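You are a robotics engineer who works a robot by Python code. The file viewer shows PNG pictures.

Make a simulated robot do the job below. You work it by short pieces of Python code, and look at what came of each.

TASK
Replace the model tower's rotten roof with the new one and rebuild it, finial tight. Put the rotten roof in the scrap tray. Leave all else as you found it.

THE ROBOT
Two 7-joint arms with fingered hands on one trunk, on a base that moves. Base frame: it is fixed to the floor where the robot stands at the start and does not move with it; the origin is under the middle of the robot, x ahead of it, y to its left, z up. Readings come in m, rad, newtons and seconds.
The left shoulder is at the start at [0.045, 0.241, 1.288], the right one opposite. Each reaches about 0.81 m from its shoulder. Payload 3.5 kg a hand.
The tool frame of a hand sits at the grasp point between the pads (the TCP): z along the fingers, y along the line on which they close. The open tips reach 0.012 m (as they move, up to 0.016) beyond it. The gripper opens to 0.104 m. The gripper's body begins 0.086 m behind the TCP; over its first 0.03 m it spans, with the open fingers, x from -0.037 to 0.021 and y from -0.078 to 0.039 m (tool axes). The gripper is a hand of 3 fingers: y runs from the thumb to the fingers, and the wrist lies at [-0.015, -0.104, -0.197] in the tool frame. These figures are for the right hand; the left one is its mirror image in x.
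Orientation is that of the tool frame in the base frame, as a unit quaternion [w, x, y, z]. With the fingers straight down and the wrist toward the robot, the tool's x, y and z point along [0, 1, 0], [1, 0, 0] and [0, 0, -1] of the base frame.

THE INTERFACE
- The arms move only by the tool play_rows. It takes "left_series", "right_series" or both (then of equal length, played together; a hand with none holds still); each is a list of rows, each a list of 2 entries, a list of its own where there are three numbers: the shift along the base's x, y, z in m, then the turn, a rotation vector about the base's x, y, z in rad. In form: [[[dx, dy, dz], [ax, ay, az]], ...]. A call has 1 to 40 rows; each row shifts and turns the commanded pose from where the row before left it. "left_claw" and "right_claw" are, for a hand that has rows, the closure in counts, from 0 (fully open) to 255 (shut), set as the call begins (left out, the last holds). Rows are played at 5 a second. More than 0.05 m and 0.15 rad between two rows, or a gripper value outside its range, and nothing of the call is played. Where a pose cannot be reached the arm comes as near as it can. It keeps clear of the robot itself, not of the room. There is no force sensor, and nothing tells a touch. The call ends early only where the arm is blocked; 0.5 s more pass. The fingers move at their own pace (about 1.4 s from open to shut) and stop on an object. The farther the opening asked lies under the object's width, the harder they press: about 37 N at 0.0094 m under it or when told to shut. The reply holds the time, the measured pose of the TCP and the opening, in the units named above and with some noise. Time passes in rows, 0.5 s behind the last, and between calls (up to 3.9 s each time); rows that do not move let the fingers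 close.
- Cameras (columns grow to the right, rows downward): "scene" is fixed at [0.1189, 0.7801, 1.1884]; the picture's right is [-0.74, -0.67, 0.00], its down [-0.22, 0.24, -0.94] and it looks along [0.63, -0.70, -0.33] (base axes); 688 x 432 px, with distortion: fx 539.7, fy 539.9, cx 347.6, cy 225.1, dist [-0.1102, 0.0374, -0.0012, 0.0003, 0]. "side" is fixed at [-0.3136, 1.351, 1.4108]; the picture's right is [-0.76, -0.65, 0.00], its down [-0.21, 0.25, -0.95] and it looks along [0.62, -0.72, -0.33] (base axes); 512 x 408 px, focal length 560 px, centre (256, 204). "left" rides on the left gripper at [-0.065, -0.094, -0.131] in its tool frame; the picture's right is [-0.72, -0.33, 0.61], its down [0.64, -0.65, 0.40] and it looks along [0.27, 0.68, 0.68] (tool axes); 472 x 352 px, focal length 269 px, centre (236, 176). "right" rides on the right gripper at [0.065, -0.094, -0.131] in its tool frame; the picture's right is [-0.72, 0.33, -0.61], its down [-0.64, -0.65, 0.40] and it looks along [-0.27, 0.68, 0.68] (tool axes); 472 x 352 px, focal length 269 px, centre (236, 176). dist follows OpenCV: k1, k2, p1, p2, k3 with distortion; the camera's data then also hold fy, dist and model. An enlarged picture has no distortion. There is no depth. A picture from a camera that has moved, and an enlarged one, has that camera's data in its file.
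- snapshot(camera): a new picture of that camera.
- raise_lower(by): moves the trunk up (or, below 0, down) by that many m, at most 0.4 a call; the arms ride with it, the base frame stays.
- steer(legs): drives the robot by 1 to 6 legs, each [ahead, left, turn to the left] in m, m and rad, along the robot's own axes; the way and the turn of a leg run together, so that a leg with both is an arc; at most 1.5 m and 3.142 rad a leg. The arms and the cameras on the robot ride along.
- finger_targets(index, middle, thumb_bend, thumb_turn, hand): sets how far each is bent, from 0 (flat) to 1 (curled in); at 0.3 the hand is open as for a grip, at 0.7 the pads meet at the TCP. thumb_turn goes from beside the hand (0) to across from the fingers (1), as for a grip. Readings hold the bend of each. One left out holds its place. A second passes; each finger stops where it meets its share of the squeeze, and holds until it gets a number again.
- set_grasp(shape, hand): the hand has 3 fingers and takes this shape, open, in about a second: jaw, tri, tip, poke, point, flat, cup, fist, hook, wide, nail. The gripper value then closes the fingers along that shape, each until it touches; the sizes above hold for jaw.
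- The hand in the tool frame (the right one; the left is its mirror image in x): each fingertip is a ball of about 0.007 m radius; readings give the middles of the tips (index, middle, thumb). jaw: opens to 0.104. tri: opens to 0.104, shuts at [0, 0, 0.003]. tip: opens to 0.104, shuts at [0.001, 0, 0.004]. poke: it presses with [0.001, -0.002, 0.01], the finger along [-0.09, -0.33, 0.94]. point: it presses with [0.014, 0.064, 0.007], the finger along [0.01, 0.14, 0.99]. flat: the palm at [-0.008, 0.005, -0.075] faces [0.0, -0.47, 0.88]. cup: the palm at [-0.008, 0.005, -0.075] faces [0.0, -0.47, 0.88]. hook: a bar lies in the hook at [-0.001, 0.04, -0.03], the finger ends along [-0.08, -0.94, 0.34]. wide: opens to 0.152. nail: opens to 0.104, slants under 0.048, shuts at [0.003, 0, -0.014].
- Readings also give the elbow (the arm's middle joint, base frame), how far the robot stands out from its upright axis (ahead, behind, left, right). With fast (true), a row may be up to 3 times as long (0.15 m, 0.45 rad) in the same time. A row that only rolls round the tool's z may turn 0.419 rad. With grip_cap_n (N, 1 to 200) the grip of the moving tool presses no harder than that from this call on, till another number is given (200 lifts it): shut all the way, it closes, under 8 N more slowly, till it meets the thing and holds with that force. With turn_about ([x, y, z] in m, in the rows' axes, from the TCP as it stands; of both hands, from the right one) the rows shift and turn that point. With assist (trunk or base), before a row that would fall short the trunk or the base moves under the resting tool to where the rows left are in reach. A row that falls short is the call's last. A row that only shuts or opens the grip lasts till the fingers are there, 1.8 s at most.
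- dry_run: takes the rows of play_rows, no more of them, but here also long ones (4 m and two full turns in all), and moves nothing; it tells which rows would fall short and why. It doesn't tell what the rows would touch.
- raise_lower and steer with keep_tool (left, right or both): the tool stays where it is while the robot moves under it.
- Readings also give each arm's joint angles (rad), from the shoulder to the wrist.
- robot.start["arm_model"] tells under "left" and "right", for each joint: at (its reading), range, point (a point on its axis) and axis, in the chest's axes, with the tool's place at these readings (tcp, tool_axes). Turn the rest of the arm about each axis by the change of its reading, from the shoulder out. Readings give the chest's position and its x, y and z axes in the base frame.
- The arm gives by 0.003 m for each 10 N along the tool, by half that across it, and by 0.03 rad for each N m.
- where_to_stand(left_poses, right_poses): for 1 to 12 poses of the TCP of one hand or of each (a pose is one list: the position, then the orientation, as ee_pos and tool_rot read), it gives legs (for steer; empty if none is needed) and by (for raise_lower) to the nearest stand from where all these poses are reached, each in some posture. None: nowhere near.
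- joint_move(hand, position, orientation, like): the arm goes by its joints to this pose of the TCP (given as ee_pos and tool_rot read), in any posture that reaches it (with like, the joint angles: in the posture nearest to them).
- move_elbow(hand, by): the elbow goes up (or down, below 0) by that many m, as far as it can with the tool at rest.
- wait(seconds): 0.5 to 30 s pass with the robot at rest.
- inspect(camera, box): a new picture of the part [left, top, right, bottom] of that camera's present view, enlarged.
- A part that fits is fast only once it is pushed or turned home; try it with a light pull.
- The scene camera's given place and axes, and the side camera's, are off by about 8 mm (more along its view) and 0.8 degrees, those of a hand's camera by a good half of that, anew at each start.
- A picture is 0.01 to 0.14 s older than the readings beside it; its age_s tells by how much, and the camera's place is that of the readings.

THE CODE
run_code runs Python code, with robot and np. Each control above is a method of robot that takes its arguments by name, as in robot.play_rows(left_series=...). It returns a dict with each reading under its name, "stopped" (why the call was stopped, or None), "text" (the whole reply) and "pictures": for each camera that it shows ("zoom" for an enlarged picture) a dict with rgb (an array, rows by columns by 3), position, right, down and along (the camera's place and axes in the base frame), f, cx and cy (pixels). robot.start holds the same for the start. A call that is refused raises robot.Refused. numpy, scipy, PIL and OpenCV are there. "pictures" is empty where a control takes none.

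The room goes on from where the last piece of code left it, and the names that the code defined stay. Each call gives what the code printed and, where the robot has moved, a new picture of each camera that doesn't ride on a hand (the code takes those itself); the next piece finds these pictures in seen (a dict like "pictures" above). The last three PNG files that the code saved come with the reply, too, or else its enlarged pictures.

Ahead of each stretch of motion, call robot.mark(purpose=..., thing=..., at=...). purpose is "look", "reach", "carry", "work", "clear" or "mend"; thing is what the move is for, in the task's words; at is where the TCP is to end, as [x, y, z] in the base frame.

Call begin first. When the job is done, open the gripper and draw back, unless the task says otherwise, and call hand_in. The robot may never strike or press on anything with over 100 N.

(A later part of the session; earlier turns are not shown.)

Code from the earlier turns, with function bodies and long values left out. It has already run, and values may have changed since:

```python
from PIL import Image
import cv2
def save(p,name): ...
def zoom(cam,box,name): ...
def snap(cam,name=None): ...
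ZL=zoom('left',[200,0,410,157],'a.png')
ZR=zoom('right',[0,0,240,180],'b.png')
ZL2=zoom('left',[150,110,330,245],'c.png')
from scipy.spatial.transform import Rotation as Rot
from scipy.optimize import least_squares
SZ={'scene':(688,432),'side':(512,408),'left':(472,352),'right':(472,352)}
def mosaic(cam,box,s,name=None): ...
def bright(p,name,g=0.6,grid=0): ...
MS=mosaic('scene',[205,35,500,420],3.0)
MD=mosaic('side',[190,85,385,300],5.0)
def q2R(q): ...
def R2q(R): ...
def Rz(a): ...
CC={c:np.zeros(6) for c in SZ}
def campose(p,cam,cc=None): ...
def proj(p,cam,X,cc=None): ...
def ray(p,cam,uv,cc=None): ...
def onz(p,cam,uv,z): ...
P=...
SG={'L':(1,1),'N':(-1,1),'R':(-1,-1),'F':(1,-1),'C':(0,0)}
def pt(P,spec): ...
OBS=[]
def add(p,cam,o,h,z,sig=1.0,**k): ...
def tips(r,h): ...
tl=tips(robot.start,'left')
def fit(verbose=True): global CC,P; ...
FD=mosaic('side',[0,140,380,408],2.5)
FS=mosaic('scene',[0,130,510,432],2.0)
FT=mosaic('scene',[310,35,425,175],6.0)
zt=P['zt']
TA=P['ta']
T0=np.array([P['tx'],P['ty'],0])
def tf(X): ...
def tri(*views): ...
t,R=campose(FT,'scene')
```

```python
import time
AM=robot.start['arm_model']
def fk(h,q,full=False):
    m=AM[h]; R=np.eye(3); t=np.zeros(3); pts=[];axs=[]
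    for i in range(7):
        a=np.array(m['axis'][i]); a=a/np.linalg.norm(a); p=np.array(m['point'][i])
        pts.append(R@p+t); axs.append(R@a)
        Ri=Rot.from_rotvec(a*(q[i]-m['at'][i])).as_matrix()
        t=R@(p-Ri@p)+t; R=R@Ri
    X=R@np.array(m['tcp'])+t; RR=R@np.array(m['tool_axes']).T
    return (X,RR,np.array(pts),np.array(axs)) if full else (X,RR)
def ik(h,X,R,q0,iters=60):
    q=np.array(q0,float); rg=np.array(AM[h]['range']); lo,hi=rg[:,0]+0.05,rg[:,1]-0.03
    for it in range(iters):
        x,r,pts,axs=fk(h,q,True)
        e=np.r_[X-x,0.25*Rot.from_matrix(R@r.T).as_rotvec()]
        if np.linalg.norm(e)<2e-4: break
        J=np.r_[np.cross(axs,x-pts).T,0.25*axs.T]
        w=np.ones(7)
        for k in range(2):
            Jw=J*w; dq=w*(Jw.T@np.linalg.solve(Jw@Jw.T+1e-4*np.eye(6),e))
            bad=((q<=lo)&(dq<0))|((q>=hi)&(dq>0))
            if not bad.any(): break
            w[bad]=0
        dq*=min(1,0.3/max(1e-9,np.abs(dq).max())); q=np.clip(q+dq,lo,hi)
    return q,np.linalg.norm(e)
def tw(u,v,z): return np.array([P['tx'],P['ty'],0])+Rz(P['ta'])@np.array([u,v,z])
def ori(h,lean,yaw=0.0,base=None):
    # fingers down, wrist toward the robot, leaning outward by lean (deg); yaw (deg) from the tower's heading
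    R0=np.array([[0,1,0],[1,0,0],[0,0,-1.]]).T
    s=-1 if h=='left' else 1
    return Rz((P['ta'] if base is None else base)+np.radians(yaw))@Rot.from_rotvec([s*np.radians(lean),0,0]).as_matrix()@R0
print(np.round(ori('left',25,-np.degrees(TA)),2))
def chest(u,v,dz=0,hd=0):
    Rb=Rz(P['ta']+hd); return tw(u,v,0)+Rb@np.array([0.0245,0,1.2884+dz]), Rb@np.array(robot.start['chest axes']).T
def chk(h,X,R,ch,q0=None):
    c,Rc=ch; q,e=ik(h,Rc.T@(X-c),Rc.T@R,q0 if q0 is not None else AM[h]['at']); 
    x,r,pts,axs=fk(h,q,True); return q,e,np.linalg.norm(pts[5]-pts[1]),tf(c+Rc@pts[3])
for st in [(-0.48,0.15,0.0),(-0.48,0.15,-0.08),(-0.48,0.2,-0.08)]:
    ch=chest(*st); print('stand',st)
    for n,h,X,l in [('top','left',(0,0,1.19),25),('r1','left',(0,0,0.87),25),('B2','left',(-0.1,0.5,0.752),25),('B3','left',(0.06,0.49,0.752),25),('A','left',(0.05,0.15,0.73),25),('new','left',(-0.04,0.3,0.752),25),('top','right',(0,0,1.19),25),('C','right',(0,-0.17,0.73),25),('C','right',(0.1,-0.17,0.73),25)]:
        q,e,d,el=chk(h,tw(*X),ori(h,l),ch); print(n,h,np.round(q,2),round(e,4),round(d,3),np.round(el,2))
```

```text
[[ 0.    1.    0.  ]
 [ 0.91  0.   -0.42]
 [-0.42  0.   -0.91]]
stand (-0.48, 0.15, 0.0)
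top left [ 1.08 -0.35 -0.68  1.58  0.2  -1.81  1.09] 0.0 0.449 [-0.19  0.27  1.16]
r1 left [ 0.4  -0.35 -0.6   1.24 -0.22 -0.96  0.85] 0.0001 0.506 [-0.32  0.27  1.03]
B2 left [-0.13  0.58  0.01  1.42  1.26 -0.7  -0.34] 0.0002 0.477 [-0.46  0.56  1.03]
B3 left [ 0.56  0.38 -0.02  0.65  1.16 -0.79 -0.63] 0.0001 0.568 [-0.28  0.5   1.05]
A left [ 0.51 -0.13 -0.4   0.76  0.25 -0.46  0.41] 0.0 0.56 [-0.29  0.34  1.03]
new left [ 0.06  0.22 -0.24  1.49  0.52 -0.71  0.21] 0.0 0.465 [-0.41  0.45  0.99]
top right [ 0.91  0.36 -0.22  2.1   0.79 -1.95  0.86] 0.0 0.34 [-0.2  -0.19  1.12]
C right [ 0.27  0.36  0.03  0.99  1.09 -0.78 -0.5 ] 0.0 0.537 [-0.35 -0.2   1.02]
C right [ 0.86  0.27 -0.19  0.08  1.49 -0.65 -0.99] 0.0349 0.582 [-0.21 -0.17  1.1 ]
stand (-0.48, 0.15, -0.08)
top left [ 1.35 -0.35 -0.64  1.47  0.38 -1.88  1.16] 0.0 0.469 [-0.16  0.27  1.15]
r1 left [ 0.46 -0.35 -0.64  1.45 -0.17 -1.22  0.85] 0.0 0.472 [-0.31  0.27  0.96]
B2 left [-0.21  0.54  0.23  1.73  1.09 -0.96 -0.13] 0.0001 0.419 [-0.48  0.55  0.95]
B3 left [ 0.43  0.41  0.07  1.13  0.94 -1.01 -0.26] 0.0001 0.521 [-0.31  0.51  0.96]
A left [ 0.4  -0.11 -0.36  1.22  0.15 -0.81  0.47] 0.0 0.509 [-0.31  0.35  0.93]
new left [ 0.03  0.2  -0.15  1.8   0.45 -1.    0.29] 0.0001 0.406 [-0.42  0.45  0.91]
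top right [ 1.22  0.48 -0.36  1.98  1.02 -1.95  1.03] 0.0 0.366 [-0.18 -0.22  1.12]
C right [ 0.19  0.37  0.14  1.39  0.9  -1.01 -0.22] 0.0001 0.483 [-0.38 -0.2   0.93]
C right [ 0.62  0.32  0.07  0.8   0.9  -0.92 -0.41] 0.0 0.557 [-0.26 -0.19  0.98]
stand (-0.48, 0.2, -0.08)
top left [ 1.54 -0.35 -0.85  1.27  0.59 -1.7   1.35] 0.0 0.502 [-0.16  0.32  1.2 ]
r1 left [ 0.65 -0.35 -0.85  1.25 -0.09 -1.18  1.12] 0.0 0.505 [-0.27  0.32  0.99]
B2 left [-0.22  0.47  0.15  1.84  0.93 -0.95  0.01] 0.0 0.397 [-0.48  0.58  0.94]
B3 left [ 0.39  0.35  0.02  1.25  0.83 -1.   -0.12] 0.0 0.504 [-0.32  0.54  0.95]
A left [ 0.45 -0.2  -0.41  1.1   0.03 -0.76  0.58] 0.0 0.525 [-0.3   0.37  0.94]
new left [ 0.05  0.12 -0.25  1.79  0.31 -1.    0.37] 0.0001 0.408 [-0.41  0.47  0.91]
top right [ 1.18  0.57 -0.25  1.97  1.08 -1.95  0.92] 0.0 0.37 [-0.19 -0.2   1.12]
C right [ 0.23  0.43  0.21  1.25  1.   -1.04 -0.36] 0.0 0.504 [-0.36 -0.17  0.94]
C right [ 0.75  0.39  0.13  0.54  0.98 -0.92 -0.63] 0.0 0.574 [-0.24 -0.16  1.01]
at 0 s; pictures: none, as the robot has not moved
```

```python
def ikbest(h,X,R,ch,q0=None,n=25):
    c,Rc=ch; Xc=Rc.T@(X-c); Rr=Rc.T@R; rg=np.array(AM[h]['range'])
    q,e=ik(h,Xc,Rr,q0 if q0 is not None else AM[h]['at'])
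    if e>1e-3: return q,-e*10
    def mg(q): return np.minimum(q-rg[:,0],rg[:,1]-q)
    for k in range(n):
        x,r,pts,axs=fk(h,q,True); J=np.r_[np.cross(axs,x-pts).T,axs.T]; nv=np.linalg.svd(J)[2][-1]
        g=np.exp(-6*(q-rg[:,0]))-np.exp(-6*(rg[:,1]-q)); s=nv@g/(np.abs(g).sum()+1e-9)
        if abs(s)<0.02: break
        q,e=ik(h,Xc,Rr,q+nv*np.clip(s,-1,1)*0.15)
    return q,mg(q).min()
poses=[('left',(0,0,1.19),26),('left',(0,0,0.87),26),('left',(-0.1,0.5,0.752),26),('left',(0.06,0.485,0.752),26),('left',(0.06,0.15,0.73),26),('left',(-0.15,0.15,0.73),26),('right',(0,0,1.19),26),('right',(0,0,0.9),26),('right',(0,-0.17,0.752),26),('right',(-0.125,-0.168,0.752),26)]
for st in [(-0.48,0.05,0,0),(-0.48,0.05,-0.05,0),(-0.45,0.05,0,0),(-0.45,0.05,-0.05,0),(-0.45,0.1,-0.05,-0.15),(-0.45,0.0,-0.03,0.1),(-0.45,0.08,-0.03,0)]:
    ch=chest(*st); print(st,np.round([ikbest(h,tw(*X),ori(h,l),ch)[1] for h,X,l in poses],2))
for dz in (0,0.1,0.2,0.3):
    ch=chest(-0.46,0.05,dz); q=None; out=[]
    for yaw in range(60,-211,-30):
        q,m=ikbest('left',tw(0,0,1.135),ori('left',0,yaw),ch,q); out.append(m)
    print(dz,np.round(out,2))
pl=[list(tw(*X))+R2q(ori(h,l)) for h,X,l in poses if h=='left']; pr=[list(tw(*X))+R2q(ori(h,l)) for h,X,l in poses if h=='right']
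print(robot.where_to_stand(left_poses=[[float(a) for a in p] for p in pl],right_poses=[[float(a) for a in p] for p in pr])['text'])
print(tw(-0.46,0.05,0))
```

```text
(-0.48, 0.05, 0, 0) [ 0.6   0.63  1.01 -0.37  0.65  0.82  0.46  0.71  1.07  0.81]
(-0.48, 0.05, -0.05, 0) [0.69 0.64 1.03 0.29 0.79 0.61 0.52 0.6  1.01 0.61]
(-0.45, 0.05, 0, 0) [ 0.52  0.65  1.02 -0.14  0.73  0.77  0.35  0.6   1.08  0.74]
(-0.45, 0.05, -0.05, 0) [0.58 0.64 0.91 0.7  0.85 0.55 0.41 0.48 0.9  0.54]
(-0.45, 0.1, -0.05, -0.15) [0.56 0.63 0.71 1.11 0.89 0.52 0.51 0.59 1.09 0.68]
(-0.45, 0.0, -0.03, 0.1) [ 0.55  0.69  0.95 -0.38  0.78  0.67  0.36  0.5   0.86  0.54]
(-0.45, 0.08, -0.03, 0) [0.63 0.58 0.9  0.74 0.74 0.65 0.35 0.5  1.01 0.65]
0 [-1.31 -0.75 -0.31  0.33  0.74  0.69  0.51  0.21 -0.2  -0.36]
0.1 [ 0.11  0.27  0.48  0.66  0.74  0.69  0.51  0.21 -0.19 -0.32]
0.2 [ 0.11  0.28  0.48  0.65  0.71  0.64  0.45 -0.28 -0.79 -1.37]
0.3 [-0.08  0.24  0.45  0.59  0.63  0.54  0.17 -0.4  -0.87 -1.43]
legs: [[0.225, 0.075, 0.0]]
by: -0.2
[ 0.28072782 -0.0358993   0.        ]
at 0 s; pictures: scene, side
```

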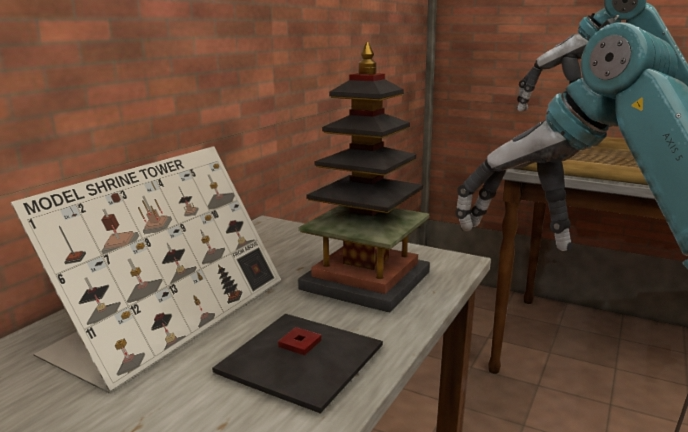

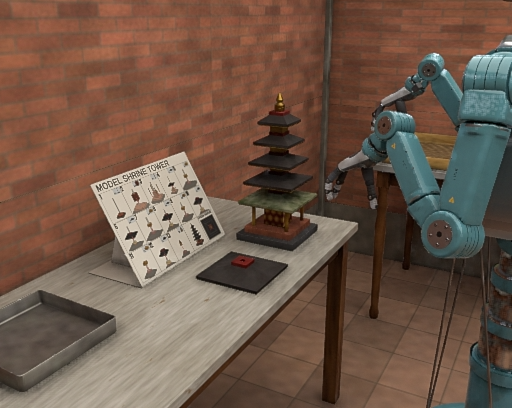

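```python
for dz in (-0.06,0,0.06,0.12):
    ch=chest(-0.46,0.06,dz); out={}
    qs,m=ikbest('left',tw(0,0,1.135),ori('left',0,-60),ch)
    for rng in (range(-60,91,15),range(-60,-211,-15)):
        q=qs
        for yaw in rng:
            q,m=ikbest('left',tw(0,0,1.135),ori('left',0,yaw),ch,q,8); out[yaw]=(m,q,chk('left',tw(0,0,1.135),ori('left',0,yaw),ch,q)[3])
    print(dz,[(k,round(float(out[k][0]),2)) for k in sorted(out)])
    for k in (-150,-90,-30,30): print('   ',k,np.round(out[k][1],2),np.round(out[k][2],2))
```

```text
-0.06 [(-210, -0.5), (-195, -0.44), (-180, -0.34), (-165, -0.18), (-150, -0.02), (-135, 0.31), (-120, 0.45), (-105, 0.56), (-90, 0.63), (-75, 0.68), (-60, 0.69), (-45, 0.68), (-30, 0.63), (-15, 0.55), (0, 0.46), (15, 0.36), (30, 0.26), (45, 0.16), (60, 0.06), (75, -0.13), (90, -0.29)]
    -150 [ 1.86 -0.35 -1.73  0.23  2.47 -1.96 -1.86] [-0.15  0.17  1.28]
    -90 [ 1.78  0.23 -1.42  1.38  1.93 -1.19 -0.43] [-0.12  0.34  1.27]
    -30 [ 1.98  0.23 -1.6   1.73  1.34 -1.22  1.07] [-0.13  0.34  1.32]
    30 [ 2.2  -0.14 -1.84  1.43  1.59 -1.61  2.  ] [-0.16  0.23  1.38]
0 [(-210, -1.49), (-195, -1.21), (-180, -0.89), (-165, -0.55), (-150, 0.15), (-135, 0.35), (-120, 0.48), (-105, 0.58), (-90, 0.65), (-75, 0.69), (-60, 0.69), (-45, 0.68), (-30, 0.64), (-15, 0.56), (0, 0.46), (15, 0.36), (30, 0.26), (45, 0.16), (60, 0.07), (75, -0.08), (90, -0.23)]
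    -150 [ 1.72 -0.25 -1.53  0.46  2.21 -1.83 -1.8 ] [-0.13  0.2   1.31]
    -90 [ 1.64  0.25 -1.41  1.43  1.8  -1.13 -0.43] [-0.12  0.35  1.29]
    -30 [ 1.77  0.24 -1.57  1.78  1.13 -1.26  1.11] [-0.12  0.34  1.33]
    30 [ 2.04 -0.14 -1.84  1.48  1.44 -1.62  2.1 ] [-0.14  0.23  1.39]
0.06 [(-210, -0.37), (-195, -0.31), (-180, -0.22), (-165, -0.1), (-150, 0.17), (-135, 0.36), (-120, 0.49), (-105, 0.59), (-90, 0.66), (-75, 0.69), (-60, 0.69), (-45, 0.68), (-30, 0.64), (-15, 0.56), (0, 0.47), (15, 0.36), (30, 0.26), (45, 0.17), (60, 0.08), (75, -0.06), (90, -0.2)]
    -150 [ 1.6  -0.23 -1.54  0.5   2.14 -1.75 -1.83] [-0.13  0.2   1.34]
    -90 [ 1.5   0.26 -1.42  1.44  1.69 -1.07 -0.45] [-0.12  0.35  1.31]
    -30 [ 1.57  0.24 -1.54  1.79  0.94 -1.28  1.11] [-0.12  0.34  1.33]
    30 [ 1.85 -0.14 -1.84  1.49  1.26 -1.65  2.15] [-0.13  0.23  1.4 ]
0.12 [(-210, -1.39), (-195, -1.16), (-180, -0.89), (-165, -0.64), (-150, 0.11), (-135, 0.33), (-120, 0.47), (-105, 0.57), (-90, 0.65), (-75, 0.69), (-60, 0.69), (-45, 0.68), (-30, 0.63), (-15, 0.56), (0, 0.47), (15, 0.37), (30, 0.27), (45, 0.17), (60, 0.08), (75, -0.12), (90, -0.21)]
    -150 [ 1.49 -0.29 -1.53  0.36  2.04 -1.71 -1.95] [-0.14  0.19  1.37]
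    -90 [ 1.37  0.25 -1.43  1.41  1.6  -1.02 -0.51] [-0.13  0.35  1.33]
    -30 [ 1.36  0.23 -1.51  1.76  0.75 -1.27  1.06] [-0.13  0.34  1.33]
    30 [ 1.62 -0.13 -1.8   1.46  1.04 -1.69  2.15] [-0.12  0.23  1.4 ]
at 0 s; pictures: none, as the robot has not moved
```

```python
def fl(x): return [float(a) for a in x]
def brief(r):
    print('t',r.get('time'),'stopped',r.get('stopped'))
    for h in ('left','right'):
        if h+'_ee_pos' in r:
            R=q2R(r[h+'_tool_rot'])
            print(h,'uvz',np.round(tf(r[h+'_ee_pos']),4),'w',r[h+'_grip_width'],'tips',r[h+'_fingertips'],'q',r[h+'_joint angles'])
tgt=tw(-0.46,0.06,0)[:2]-np.array(robot.start['robot x, y, heading'][:2])
leg=Rz(-TA/2)[:2,:2]@tgt/0.998
robot.mark(purpose='reach',thing='finial',at=fl(tw(0,0,1.135)))
r=robot.steer(legs=[[float(leg[0]),float(leg[1]),float(TA)]])
print(r['text']); brief(r)
print(tf(r['robot x, y, heading'][:2]+[0]))
s=robot.snapshot(camera='left'); print(s.keys()); print(s['text'])
```

```text
time: 2.2
left_ee_pos: [0.5846, 0.2432, 0.9743]
left_tool_rot: [0.0, 0.63, 0.777, 0.0]
left_grip_width: 0.1038
left_shape: jaw
left_bend: [0.3, 0.3, 0.3, 0.97]
left_fingertips: [[-0.0064, 0.0582, 0.0032], [0.0114, 0.0582, 0.0035], [0.0005, -0.0598, 0.0018]]
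left_joint angles: [0.024, 0.274, -0.244, 2.496, 0.049, -1.761, 0.372]
left_elbow: [0.2679, 0.2941, 0.993]
right_ee_pos: [0.805, -0.1549, 1.0624]
right_tool_rot: [0.0, 0.629, 0.778, 0.0]
right_grip_width: 0.1034
right_shape: jaw
right_bend: [0.3, 0.3, 0.3, 0.97]
right_fingertips: [[0.0061, 0.058, 0.0034], [-0.0109, 0.0592, 0.0035], [0.0003, -0.0583, 0.0018]]
right_joint angles: [0.597, 0.3, -0.175, 2.087, 0.288, -1.901, 0.311]
right_elbow: [0.5527, -0.2998, 1.0513]
trunk travel left (down, up): [-0.384, 0.37]
robot x, y, heading: [0.2756, -0.0281, 0.21]
stands out: [0.567, 0.24, 0.377, 0.387]
chest position: [0.3016, -0.0227, 1.2892]
chest axes: [[0.9757, 0.2075, -0.0709], [-0.208, 0.9781, 0.0001], [0.0694, 0.0147, 0.9975]]
t 2.2 stopped None
left uvz [-0.1037  0.2581  0.9743] w 0.1038 tips [[-0.0064, 0.0582, 0.0032], [0.0114, 0.0582, 0.0035], [0.0005, -0.0598, 0.0018]] q [0.024, 0.274, -0.244, 2.496, 0.049, -1.761, 0.372]
right uvz [ 0.027  -0.1778  1.0624] w 0.1034 tips [[0.0061, 0.058, 0.0034], [-0.0109, 0.0592, 0.0035], [0.0003, -0.0583, 0.0018]] q [0.597, 0.3, -0.175, 2.087, 0.288, -1.901, 0.311]
[-0.4633515   0.05871155  0.        ]
dict_keys(['stopped', 'text', 'taken', 'pictures'])
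taken
at 2 s; pictures: scene, side
```

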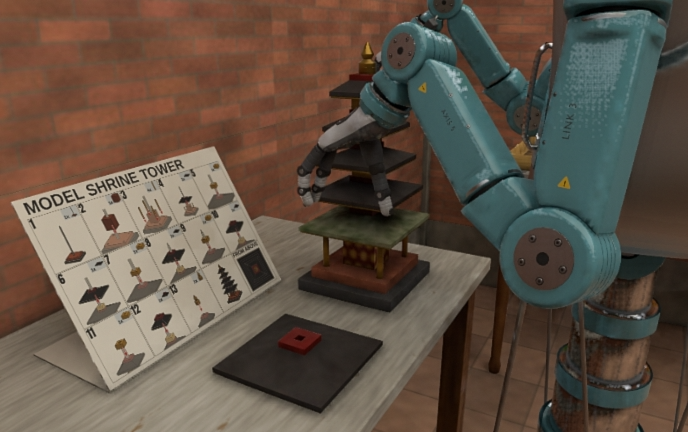

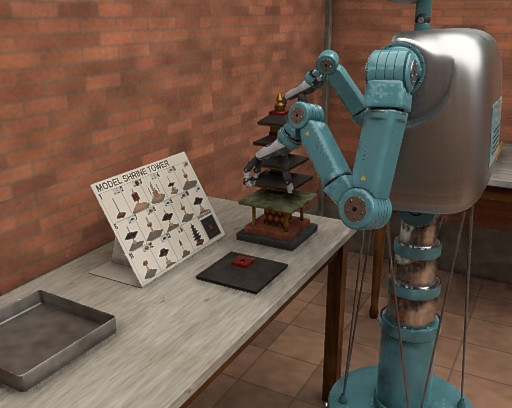

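```python
r1=r
L1=mosaic('left',[0,0,472,352],2.0); bright(L1,'a.png',0.7,100)
R1=mosaic('right',[0,0,472,352],2.0); bright(R1,'b.png',0.7,100)
S1=mosaic('scene',[285,110,410,230],6.0); bright(S1,'c.png',0.7,100)
print(proj(S1,'scene',tips(r1,'left')))
```

```text
[[190.44889594 502.69874794]
 [150.20400689 522.69531503]
 [623.25709415 574.02353916]]
at 2 s; pictures: a.png, b.png, c.png
```

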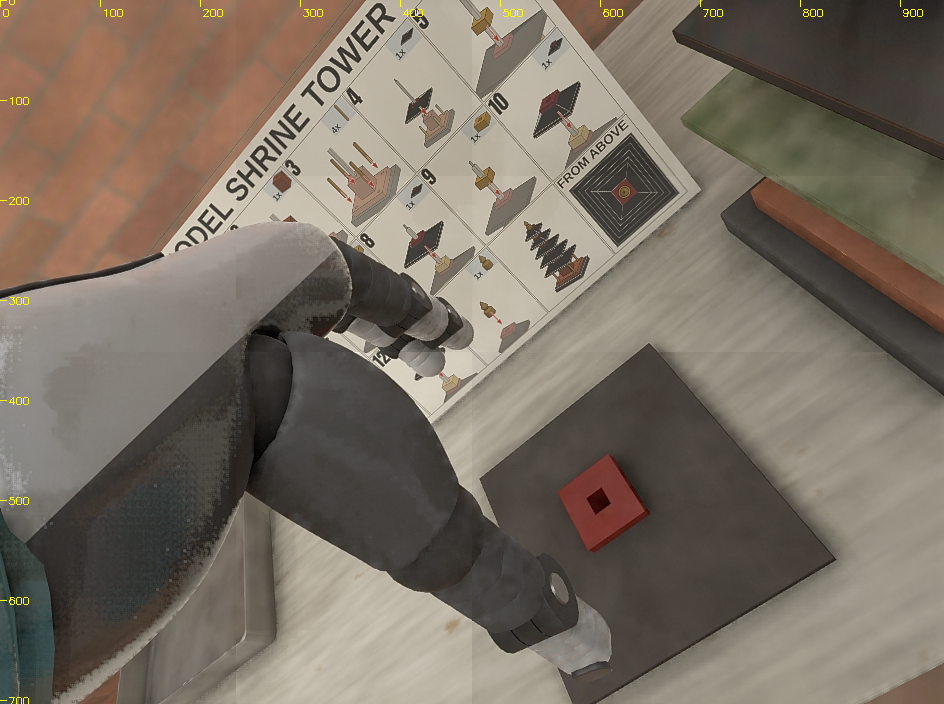

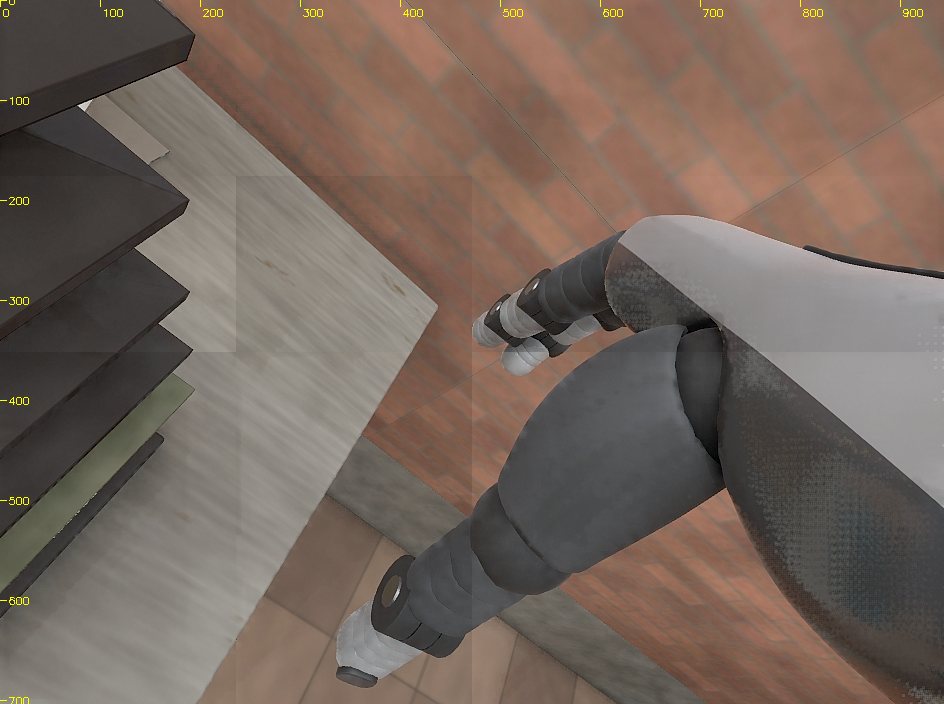

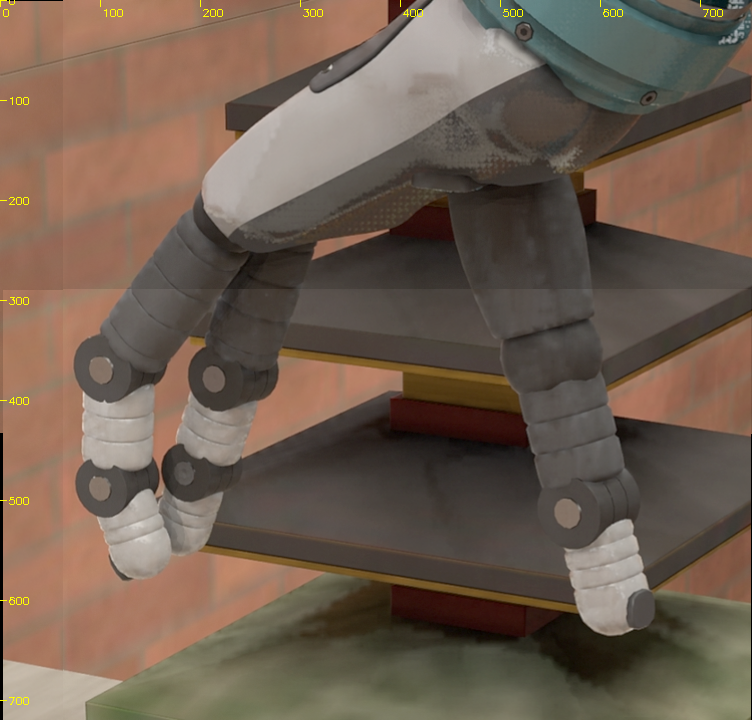

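```python
add(L1,'left','n','h1','zne',1.0,F=(649.5,344),R=(835,559),L=(480,480))
add(L1,'left','n','hc','znc',1.0,F=(609,454),R=(647,512),N=(590,550),L=(559,492))
add(L1,'left','t','h2','ze2',1.5,L=(673,32))
add(L1,'left','t','h1','ze1',1.5,L=(681,119))
add(L1,'left','t','hr','zr',1.5,L=(751,189))
add(R1,'right','t','h5','ze5',1.5,F=(194,36))
add(R1,'right','t','h5','zeb5',1.5,F=(187,60))
add(R1,'right','t','h4','ze4',1.5,F=(189,200))
add(R1,'right','t','h3','ze3',1.5,F=(189,292))
add(R1,'right','t','h2','ze2',1.5,F=(192,350))
add(R1,'right','t','h1','ze1',1.5,F=(194,389))
# table corners and card corner as free points
P.update(c1x=1.216,c1y=-0.119,c1a=0,c2x=0.6,c2y=-0.25,c2a=0,c3x=0.868,c3y=0.13,c3a=0,zc_=0.719)
add(R1,'right','c1',None,'zt',2,C=(438,305)); add(ZR,'right','c1',None,'zt',2,C=(424,119)); add(FS,'scene','c1',None,'zt',2,C=(545,174))
add(L1,'left','c3',None,'zc_',1.5,C=(701,189)); add(FS,'scene','c3',None,'zc_',1.5,C=(580,299)); add(FD,'side','c3',None,'zc_',1.5,C=(562,237)); add(ZL,'left','c3',None,'zc_',1.5,C=(121,174))
fit()
print(proj(S1,'scene',tips(r1,'left')))
print(proj(L1,'left',tips(r1,'left')),proj(R1,'right',tips(r1,'right')))
def draw_tips(p,cam,r,hs,im):
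    t,R=campose(p,cam)
    for h in hs:
        for X in tips(r,h):
            uv=proj(p,cam,X)[0]; d=((X-t)@R)[2]
            if d>0: cv2.circle(im,(int(uv[0]*16),int(uv[1]*16)),int(16*p['f']*0.007/d),(0,255,0),1,cv2.LINE_AA,4)
def gam(p,g=0.7): return (255*(p['rgb']/255.)**g).astype(np.uint8).copy()
a=mosaic('left',[180,130,330,352],4.0); im=gam(a); draw_tips(a,'left',r1,['left'],im)
b=mosaic('right',[150,130,300,352],4.0); im2=gam(b); draw_tips(b,'right',r1,['right'],im2)
hh=min(im.shape[0],im2.shape[0]); Image.fromarray(np.hstack([im[:hh],im2[:hh]])).save('a.png')
im=gam(S1); draw_tips(S1,'scene',r1,['left'],im); Image.fromarray(im).save('b.png')
```

```text
tx=0.7448(2.2) ty=0.0112(2.0) ta=0.2156(2.3) nx=0.6414(1.8) ny=0.2969(1.7) na=0.2145(2.4) zt=0.7163(2.5) hg=0.0990(0.4) hr=0.0798(0.3) zr=0.7589(2.4) hc=0.0238(0.1) zf=1.1779(2.1) zne=0.7253(2.4) znc=0.7547(2.3) hh=0.0066(0.2) zg=0.7379(2.6) h1=0.0948(0.3) ze1=0.8454(2.3) zc1=0.9300(1000.0) h2=0.0829(0.3) ze2=0.9070(2.2) zc2=0.9373(2.4) h3=0.0709(0.3) ze3=0.9690(2.2) zc3=0.9988(2.2) h4=0.0599(0.2) ze4=1.0314(2.1) zc4=1.0603(2.1) h5=0.0500(0.2) ze5=1.0935(2.1) zc5=1.1223(2.1) zb5=1.1124(2.1) zs5=1.0800(1000.0) hs=0.0209(0.3) zeb5=1.0856(2.1) zb4=1.0502(2.1) zf1=1.1400(1000.0) c1x=1.2285(4.2) c1y=-0.1271(3.2) c1a=0.0000(1000.0) c2x=0.6000(1000.0) c2y=-0.2500(1000.0) c2a=0.0000(1000.0) c3x=0.8716(2.9) c3y=0.1292(2.2) c3a=-0.0000(1000.0) zc_=0.7194(3.0)
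scene [ 0.0007 -0.0003 -0.0039 -0.0068  0.0109  0.0115]
side [ 0.0015  0.0028 -0.0017  0.0013 -0.0018  0.0006]
left [-0.0035 -0.0027  0.0006 -0.0064  0.0004  0.0006]
right [-0.0012  0.002   0.0024  0.0007  0.0153  0.0023]
rms 0.6389119036921272
76 side ('n', 'hc', 'znc', 'F') [246. 852.] [4.3 0.1]
[[197.0418931  504.93058813]
 [156.91197916 524.84655932]
 [628.82069104 576.29127147]]
[[454.22768998 335.59638982]
 [422.95537456 364.84208688]
 [579.09118146 663.23819403]] [[489.86703904 333.82219151]
 [520.78993014 359.71731663]
 [370.2582846  652.99992575]]
at 2 s; pictures: a.png, b.png
```

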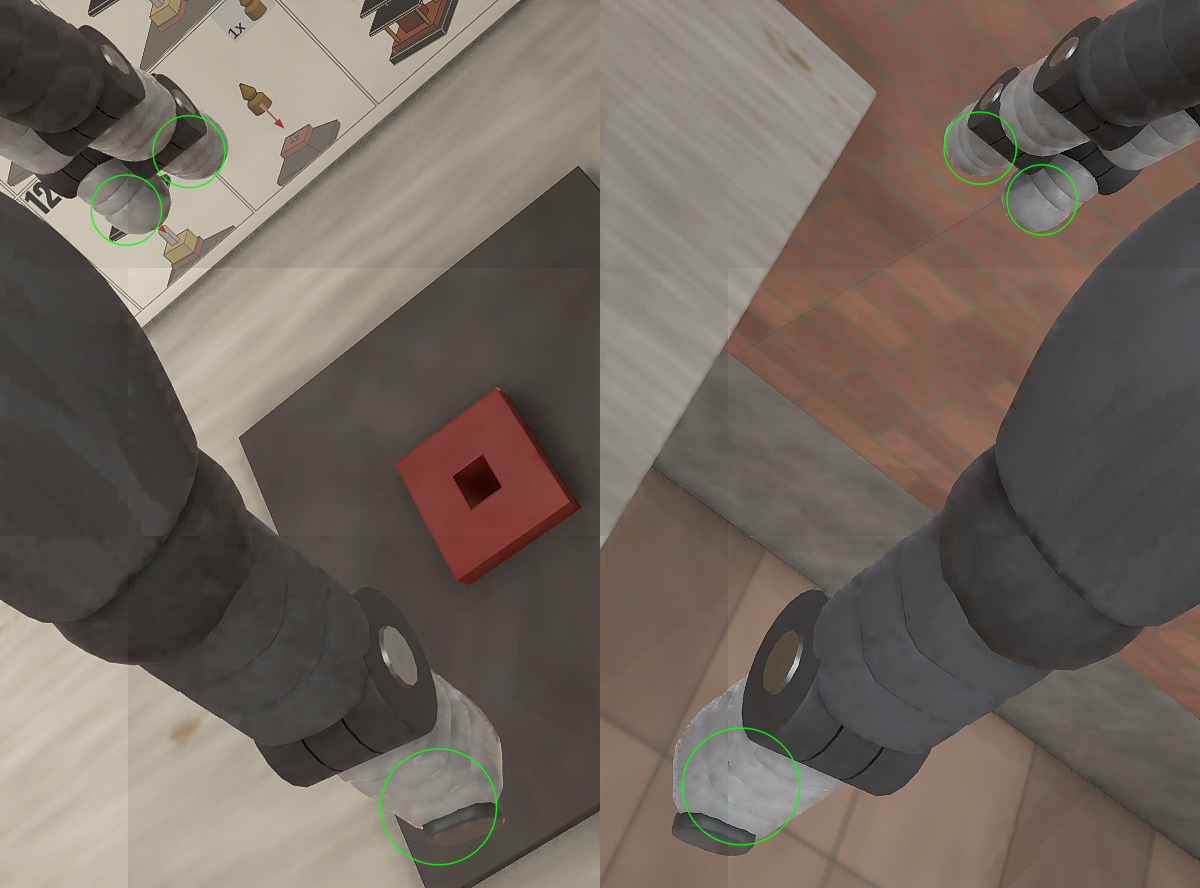

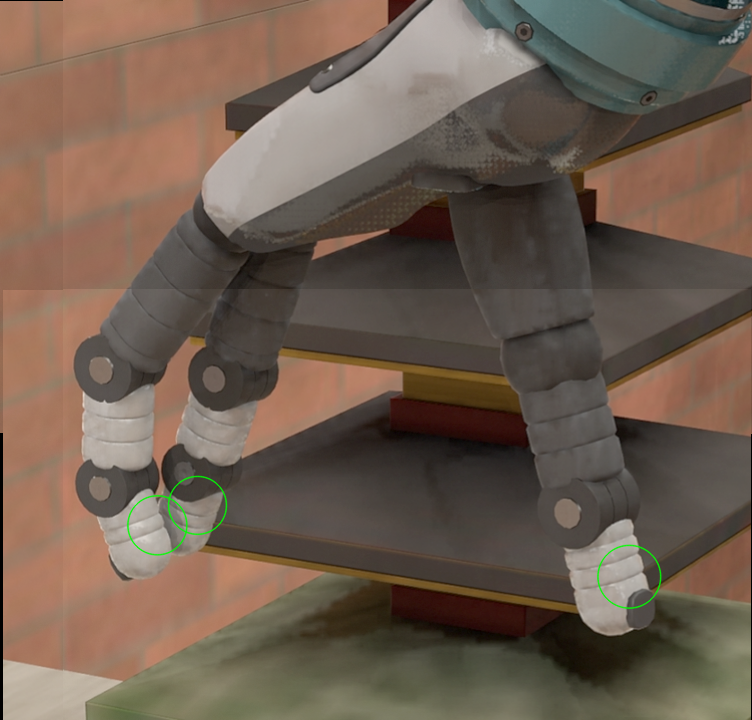

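```python
def addX(p,cam,X,uv,sig): OBS.append((p,cam,np.array(X),np.array(uv,float),sig))
t1=tips(r1,'left'); t1r=tips(r1,'right')
addX(S1,'scene',t1[1],(139,549),3.5); addX(S1,'scene',t1[0],(187,527),4); addX(S1,'scene',t1[2],(612,603),4)
addX(MS,'scene',tl[1],(785,572),2.5); addX(MS,'scene',tl[0],(809,560),3)
addX(MD,'side',tl[1],(699,563),2.5); addX(MD,'side',tl[0],(720,553),3); addX(MD,'side',tl[2],(918,603),3)
La,Rb=a,b
addX(La,'left',t1[0],(192,146),4); addX(La,'left',t1[1],(126,201),4); addX(La,'left',t1[2],(445,782),10)
addX(Rb,'right',t1r[0],(380,148),4); addX(Rb,'right',t1r[1],(440,198),4); addX(Rb,'right',t1r[2],(134,792),10)
fit()
im=gam(S1); draw_tips(S1,'scene',r1,['left'],im); Image.fromarray(im).save('b.png')
D1=mosaic('side',[235,80,320,205],6.0); im=gam(D1); draw_tips(D1,'side',r1,['left','right'],im); Image.fromarray(im).save('a.png')
im=gam(MD); draw_tips(MD,'side',robot.start,['left','right'],im); im2=gam(MS); draw_tips(MS,'scene',robot.start,['left','right'],im2)
Image.fromarray(np.hstack([im[150:650,650:973],im2[150:650,700:893]])).resize((1032,1000),Image.BICUBIC).save('c.png')
```

```text
tx=0.7405(0.8) ty=0.0104(0.6) ta=0.2151(1.9) nx=0.6382(0.6) ny=0.2952(0.6) na=0.2138(2.1) zt=0.7216(1.0) hg=0.0988(0.4) hr=0.0796(0.2) zr=0.7642(0.8) hc=0.0238(0.1) zf=1.1825(0.7) zne=0.7302(0.8) znc=0.7596(0.7) hh=0.0066(0.2) zg=0.7432(1.2) h1=0.0947(0.2) ze1=0.8506(0.7) zc1=0.9300(1000.0) h2=0.0827(0.2) ze2=0.9120(0.7) zc2=0.9423(1.1) h3=0.0708(0.2) ze3=0.9740(0.7) zc3=1.0038(0.7) h4=0.0598(0.2) ze4=1.0364(0.6) zc4=1.0651(0.6) h5=0.0499(0.2) ze5=1.0982(0.6) zc5=1.1271(0.7) zb5=1.1171(0.7) zs5=1.0800(1000.0) hs=0.0209(0.3) zeb5=1.0904(0.7) zb4=1.0551(0.7) zf1=1.1400(1000.0) c1x=1.2231(3.3) c1y=-0.1282(2.2) c1a=0.0000(1000.0) c2x=0.6000(1000.0) c2y=-0.2500(1000.0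) c2a=0.0000(1000.0) c3x=0.8679(2.1) c3y=0.1277(1.2) c3a=-0.0000(1000.0) zc_=0.7246(1.9)
scene [ 0.004  -0.0056 -0.006  -0.008   0.0114  0.0117]
side [ 0.004   0.0003 -0.0022  0.0023 -0.0011  0.001 ]
left [-0.0041 -0.0011 -0.0042 -0.0028  0.0004 -0.0007]
right [-0.0013  0.0015 -0.002  -0.0015  0.0175  0.0024]
rms 0.6920395096180476
76 side ('n', 'hc', 'znc', 'F') [246. 852.] [4.3 0. ]
94 right ('t', 'h3', 'ze3', 'R') [274.  78.] [ 3.8 -0.6]
at 2 s; pictures: b.png, a.png, c.png
```

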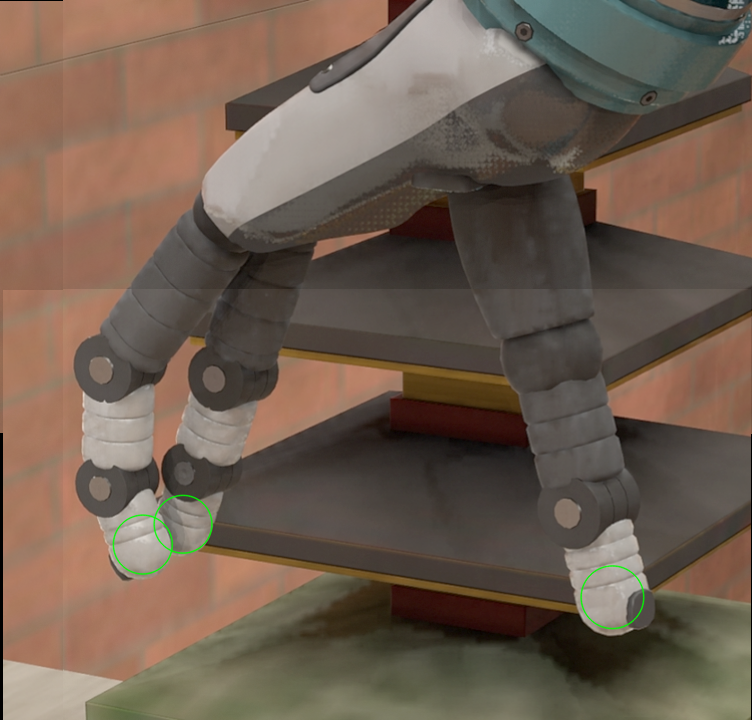

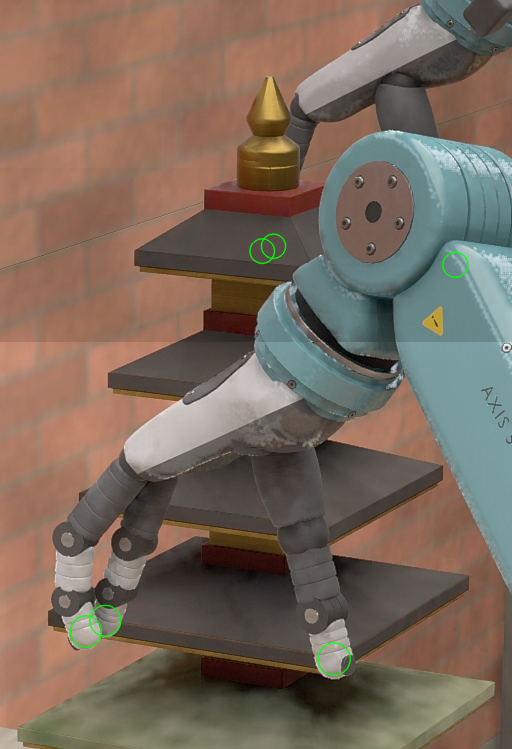

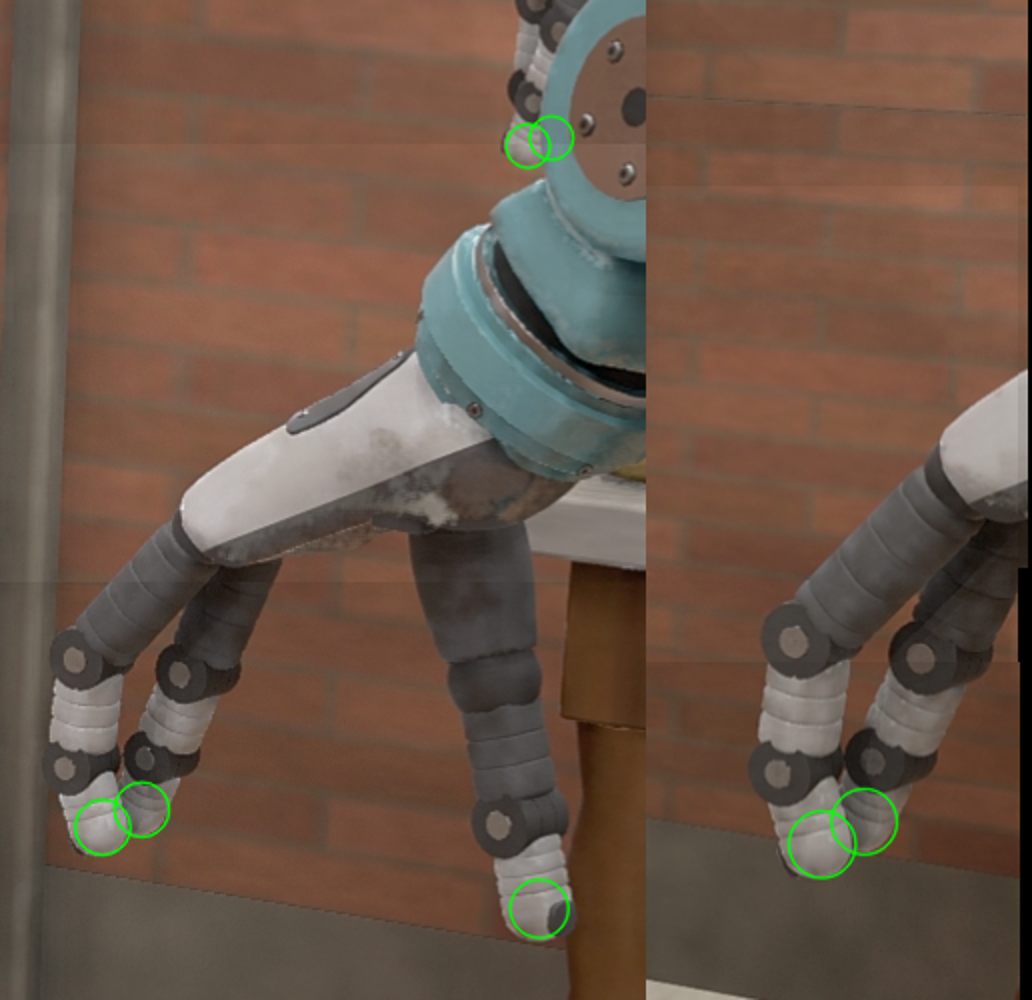

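```python
TA=P['ta']; T0=np.array([P['tx'],P['ty'],0])
CMD={h:(np.array(r1[h+'_ee_pos']),q2R(r1[h+'_tool_rot'])) for h in ('left','right')}
LAST=r1; LOG=[]
def plan(h,wps,win=0.6,wrot=0.6):
    """wps: (X,R,speed[,turn speed]); corners rounded by a smoothing window"""
    X0,R0=CMD[h]; dt=0.02; segs=[]; Xa,Ra=X0,R0
    for w in wps:
        X=np.array(w[0],float); R=Ra if w[1] is None else w[1]; wr=w[3] if len(w)>3 else wrot
        rv=Rot.from_matrix(R@Ra.T).as_rotvec()
        T=max(np.linalg.norm(X-Xa)/w[2],np.linalg.norm(rv)/wr,1e-3); segs.append((Xa,X,Ra,rv,T)); Xa,Ra=X,R
    Tt=sum(s[4] for s in segs); n=max(1,int(np.ceil((Tt+win)/0.2-1e-6))); k=(n*0.2-win)/Tt
    ts=np.arange(-win,n*0.2+dt/2,dt); tb=np.r_[0,np.cumsum([s[4]*k for s in segs])]
    Xs=[];Qs=[]
    for t in ts:
        t=min(max(t,0),tb[-1]); i=min(np.searchsorted(tb,t,side='right')-1,len(segs)-1); s=segs[i]; f=(t-tb[i])/(tb[i+1]-tb[i])
        Xs.append(s[0]+f*(s[1]-s[0])); q=Rot.from_matrix(Rot.from_rotvec(f*s[3]).as_matrix()@s[2]).as_quat()
        if Qs and q@Qs[-1]<0: q=-q
        Qs.append(q)
    m=int(round(win/dt))+1; w=np.hanning(m+2)[1:-1]; w/=w.sum()
    A=np.c_[Xs,Qs]; B=np.stack([np.convolve(A[:,j],w,'valid') for j in range(7)],1)
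    out=[(b[:3],Rot.from_quat(b[3:]).as_matrix()) for b in B[10::10]]
    out[-1]=(Xa,Ra); return out
def torows(h,path):
    X,R=CMD[h]; rows=[]
    for x,r in path:
        rows.append([fl(x-X),fl(Rot.from_matrix(r@R.T).as_rotvec())]); X,R=x,r
    return rows
def dry(h,wps,**k):
    rows=torows(h,plan(h,wps,**k)); a=np.array(rows)
    print(h,len(rows),'rows, max',np.linalg.norm(a[:,0],axis=1).max().round(3),np.linalg.norm(a[:,1],axis=1).max().round(3),robot.dry_run(**{h+'_series':rows[:40]})['text'])
def err(r,h):
    X,R=CMD[h]
    return (np.array(r[h+'_ee_pos'])-X)@Rz(TA), Rot.from_matrix(q2R(r[h+'_tool_rot'])@R.T).as_rotvec()@Rz(TA)
def show(r,h):
    e,a=err(r,h)
    print('t',r['time'],h,'stopped',r['stopped'],'uvz',np.round(tf(r[h+'_ee_pos']),4),'err mm',np.round(e*1000,1),'mrad',np.round(a*1000,0),'w',r[h+'_grip_width'],'\n   tips',r[h+'_fingertips'],'\n   tips uvz',np.round(tf(tips(r,h)),4).tolist(),'\n   q',r[h+'_joint angles'],'elbow',np.round(tf(r[h+'_elbow']),2))
def play(h,path,claw=None,cap=None,quiet=False):
    global LAST
    for i in range(0,len(path),40):
        part=path[i:i+40]; kw={h+'_series':torows(h,part)}
        if claw is not None and i==0: kw[h+'_claw']=int(claw)
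        if cap is not None and i==0: kw['grip_cap_n']=cap
        r=robot.play_rows(**kw); LAST=r; CMD[h]=part[-1]; LOG.append((h,CMD[h],r))
        if r['stopped']:
            print(r['text']); show(r,h); raise RuntimeError('stopped: '+str(r['stopped']))
    if not quiet: show(r,h)
    return r
def go(h,wps,claw=None,cap=None,quiet=False,**k): return play(h,plan(h,wps,**k),claw,cap,quiet)
def grip(h,claw,cap=None,n=1,quiet=False): return play(h,[CMD[h]]*n,claw,cap,quiet)
wR=[(tw(0,-0.095,1.031),ori('right',55),0.15)]
wL=[(tw(-0.07,0.2,1.15),ori('left',0,-62),0.2),(tw(0,0.04,1.225),ori('left',0,-125),0.2),(tw(0,0,1.21),ori('left',0,-130),0.1)]
dry('right',wR); dry('right',wR+[(tw(0,-0.04,1.030),None,0.1)]); dry('left',wL); dry('left',wL+[(tw(0,0,1.147),None,0.1)]+[(tw(0,0,1.147),ori('left',0,y),0.1,1.5) for y in (-50,30)])
```

```text
right 11 rows, max 0.011 0.12 every row is in reach
right fingertips at the last pose, as now bent (base frame): [[0.816, -0.063, 1.035], [0.819, -0.072, 1.021], [0.702, -0.092, 1.031]]
right 14 rows, max 0.018 0.117 every row is in reach
right fingertips at the last pose, as now bent (base frame): [[0.804, -0.009, 1.035], [0.807, -0.018, 1.02], [0.69, -0.039, 1.03]]
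left 24 rows, max 0.02 0.116 every row is in reach
left fingertips at the last pose, as now bent (base frame): [[0.708, -0.038, 1.207], [0.722, -0.047, 1.206], [0.767, 0.063, 1.208]]
left 36 rows, max 0.021 0.297 every row is in reach
left fingertips at the last pose, as now bent (base frame): [[0.787, 0.045, 1.143], [0.776, 0.058, 1.142], [0.697, -0.03, 1.144]]
at 2 s; pictures: scene, side
```

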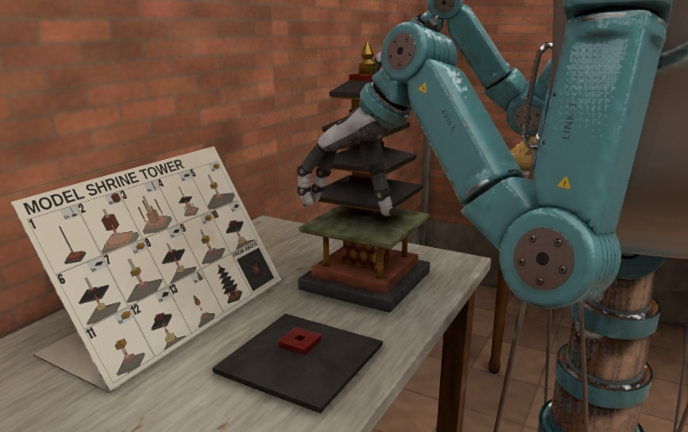

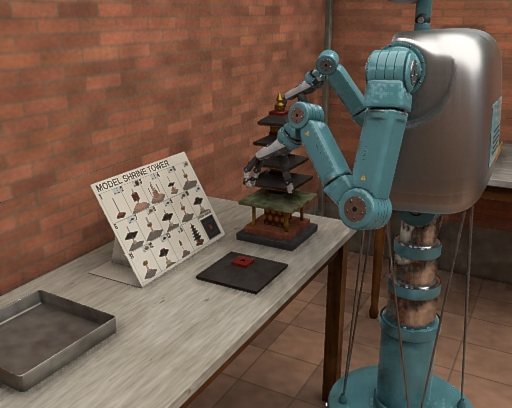

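```python
robot.mark(purpose='reach',thing='finial',at=fl(tw(0,0,1.147)))
r=go('left',wL,claw=110)
robot.mark(purpose='reach',thing='model tower (to steady it)',at=fl(tw(0,-0.04,1.030)))
r=robot.set_grasp(shape='wide',hand='right'); show(r,'right')
r2=go('right',wR)
L2=mosaic('left',[0,0,472,352],2.0); R2=mosaic('right',[0,0,472,352],2.0); S2=mosaic('scene',[310,0,450,170],6.0)
def sq(o,h,z): return np.array([pt(P,(o,h,z,c)) for c in 'LNRFL'])
def draw_sq(p,cam,im,X,col=(0,255,255)):
    t,R=campose(p,cam)
    for x in X[:4]:
        if ((x-t)@R)[2]>0.02:
            uv=proj(p,cam,x)[0]
            if np.abs(uv).max()<5000: cv2.circle(im,(int(uv[0]*16),int(uv[1]*16)),24,col,-1,cv2.LINE_AA,4)
def ticks(im,grid=100):
    for x in range(0,im.shape[1],grid):
        cv2.line(im,(x,0),(x,6),(255,255,0),1); cv2.putText(im,str(x),(x+2,16),0,0.35,(255,255,0),1)
    for y in range(0,im.shape[0],grid):
        cv2.line(im,(0,y),(6,y),(255,255,0),1); cv2.putText(im,str(y),(8,y+4),0,0.35,(255,255,0),1)
def over(p,cam,name,r=None,hs=(),sqs=(),g=0.7):
    im=gam(p,g)
    for s in sqs: draw_sq(p,cam,im,sq(*s) if isinstance(s,tuple) else s)
    if r: draw_tips(p,cam,r,hs,im)
    ticks(im)
    if name: Image.fromarray(im).save(name)
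    return im
ALL=[('t','h%d'%i,'ze%d'%i) for i in range(1,6)]+[('t','hc','zc5'),('t','hc','zc4')]
over(L2,'left','a.png',r2,['left','right'],ALL); over(R2,'right','b.png',r2,['left','right'],ALL); over(S2,'scene','c.png',r2,['left','right'],ALL);
```

```text
t 7.5 left stopped None uvz [-1.000e-04 -1.600e-03  1.208e+00] err mm [-0.1 -1.6 -2. ] mrad [ 2. -1. -2.] w 0.0578 
   tips [[-0.0059, 0.0359, 0.0043], [0.0114, 0.0363, 0.0039], [0.0002, -0.0372, 0.0032]] 
   tips uvz [[-0.0278, -0.0253, 1.2036], [-0.0148, -0.0367, 1.204], [0.024, 0.0267, 1.2049]] 
   q [1.709, -0.084, -1.157, 0.782, 1.972, -1.751, -1.255] elbow [-0.12  0.25  1.32]
t 8.4 right stopped None uvz [ 0.0276 -0.1754  1.0628] err mm [-0.1 -0.1  0.4] mrad [0. 0. 0.] w 0.1505 
   tips [[0.0063, 0.0832, -0.0138], [-0.0111, 0.0812, -0.0127], [0.0002, -0.0831, -0.0142]] 
   tips uvz [[0.1108, -0.1694, 1.0766], [0.1088, -0.1868, 1.0755], [-0.0555, -0.1748, 1.077]] 
   q [0.595, 0.3, -0.175, 2.087, 0.286, -1.897, 0.311] elbow [-0.25 -0.26  1.05]
t 10.9 right stopped None uvz [ 3.0000e-04 -9.5400e-02  1.0315e+00] err mm [ 0.3 -0.4  0.5] mrad [-4. -4. -0.] w 0.1521 
   tips [[0.0067, 0.082, -0.0143], [-0.0105, 0.0824, -0.0126], [0.0002, -0.0838, -0.0154]] 
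   tips uvz [[0.0822, -0.1032, 1.0456], [0.0827, -0.1117, 1.0305], [-0.0836, -0.1078, 1.0402]] 
   q [0.202, 0.211, 0.141, 2.011, 1.0, -1.351, 0.459] elbow [-0.35 -0.25  1.  ]
at 11 s; pictures: scene, side, a.png, b.png, c.png
```

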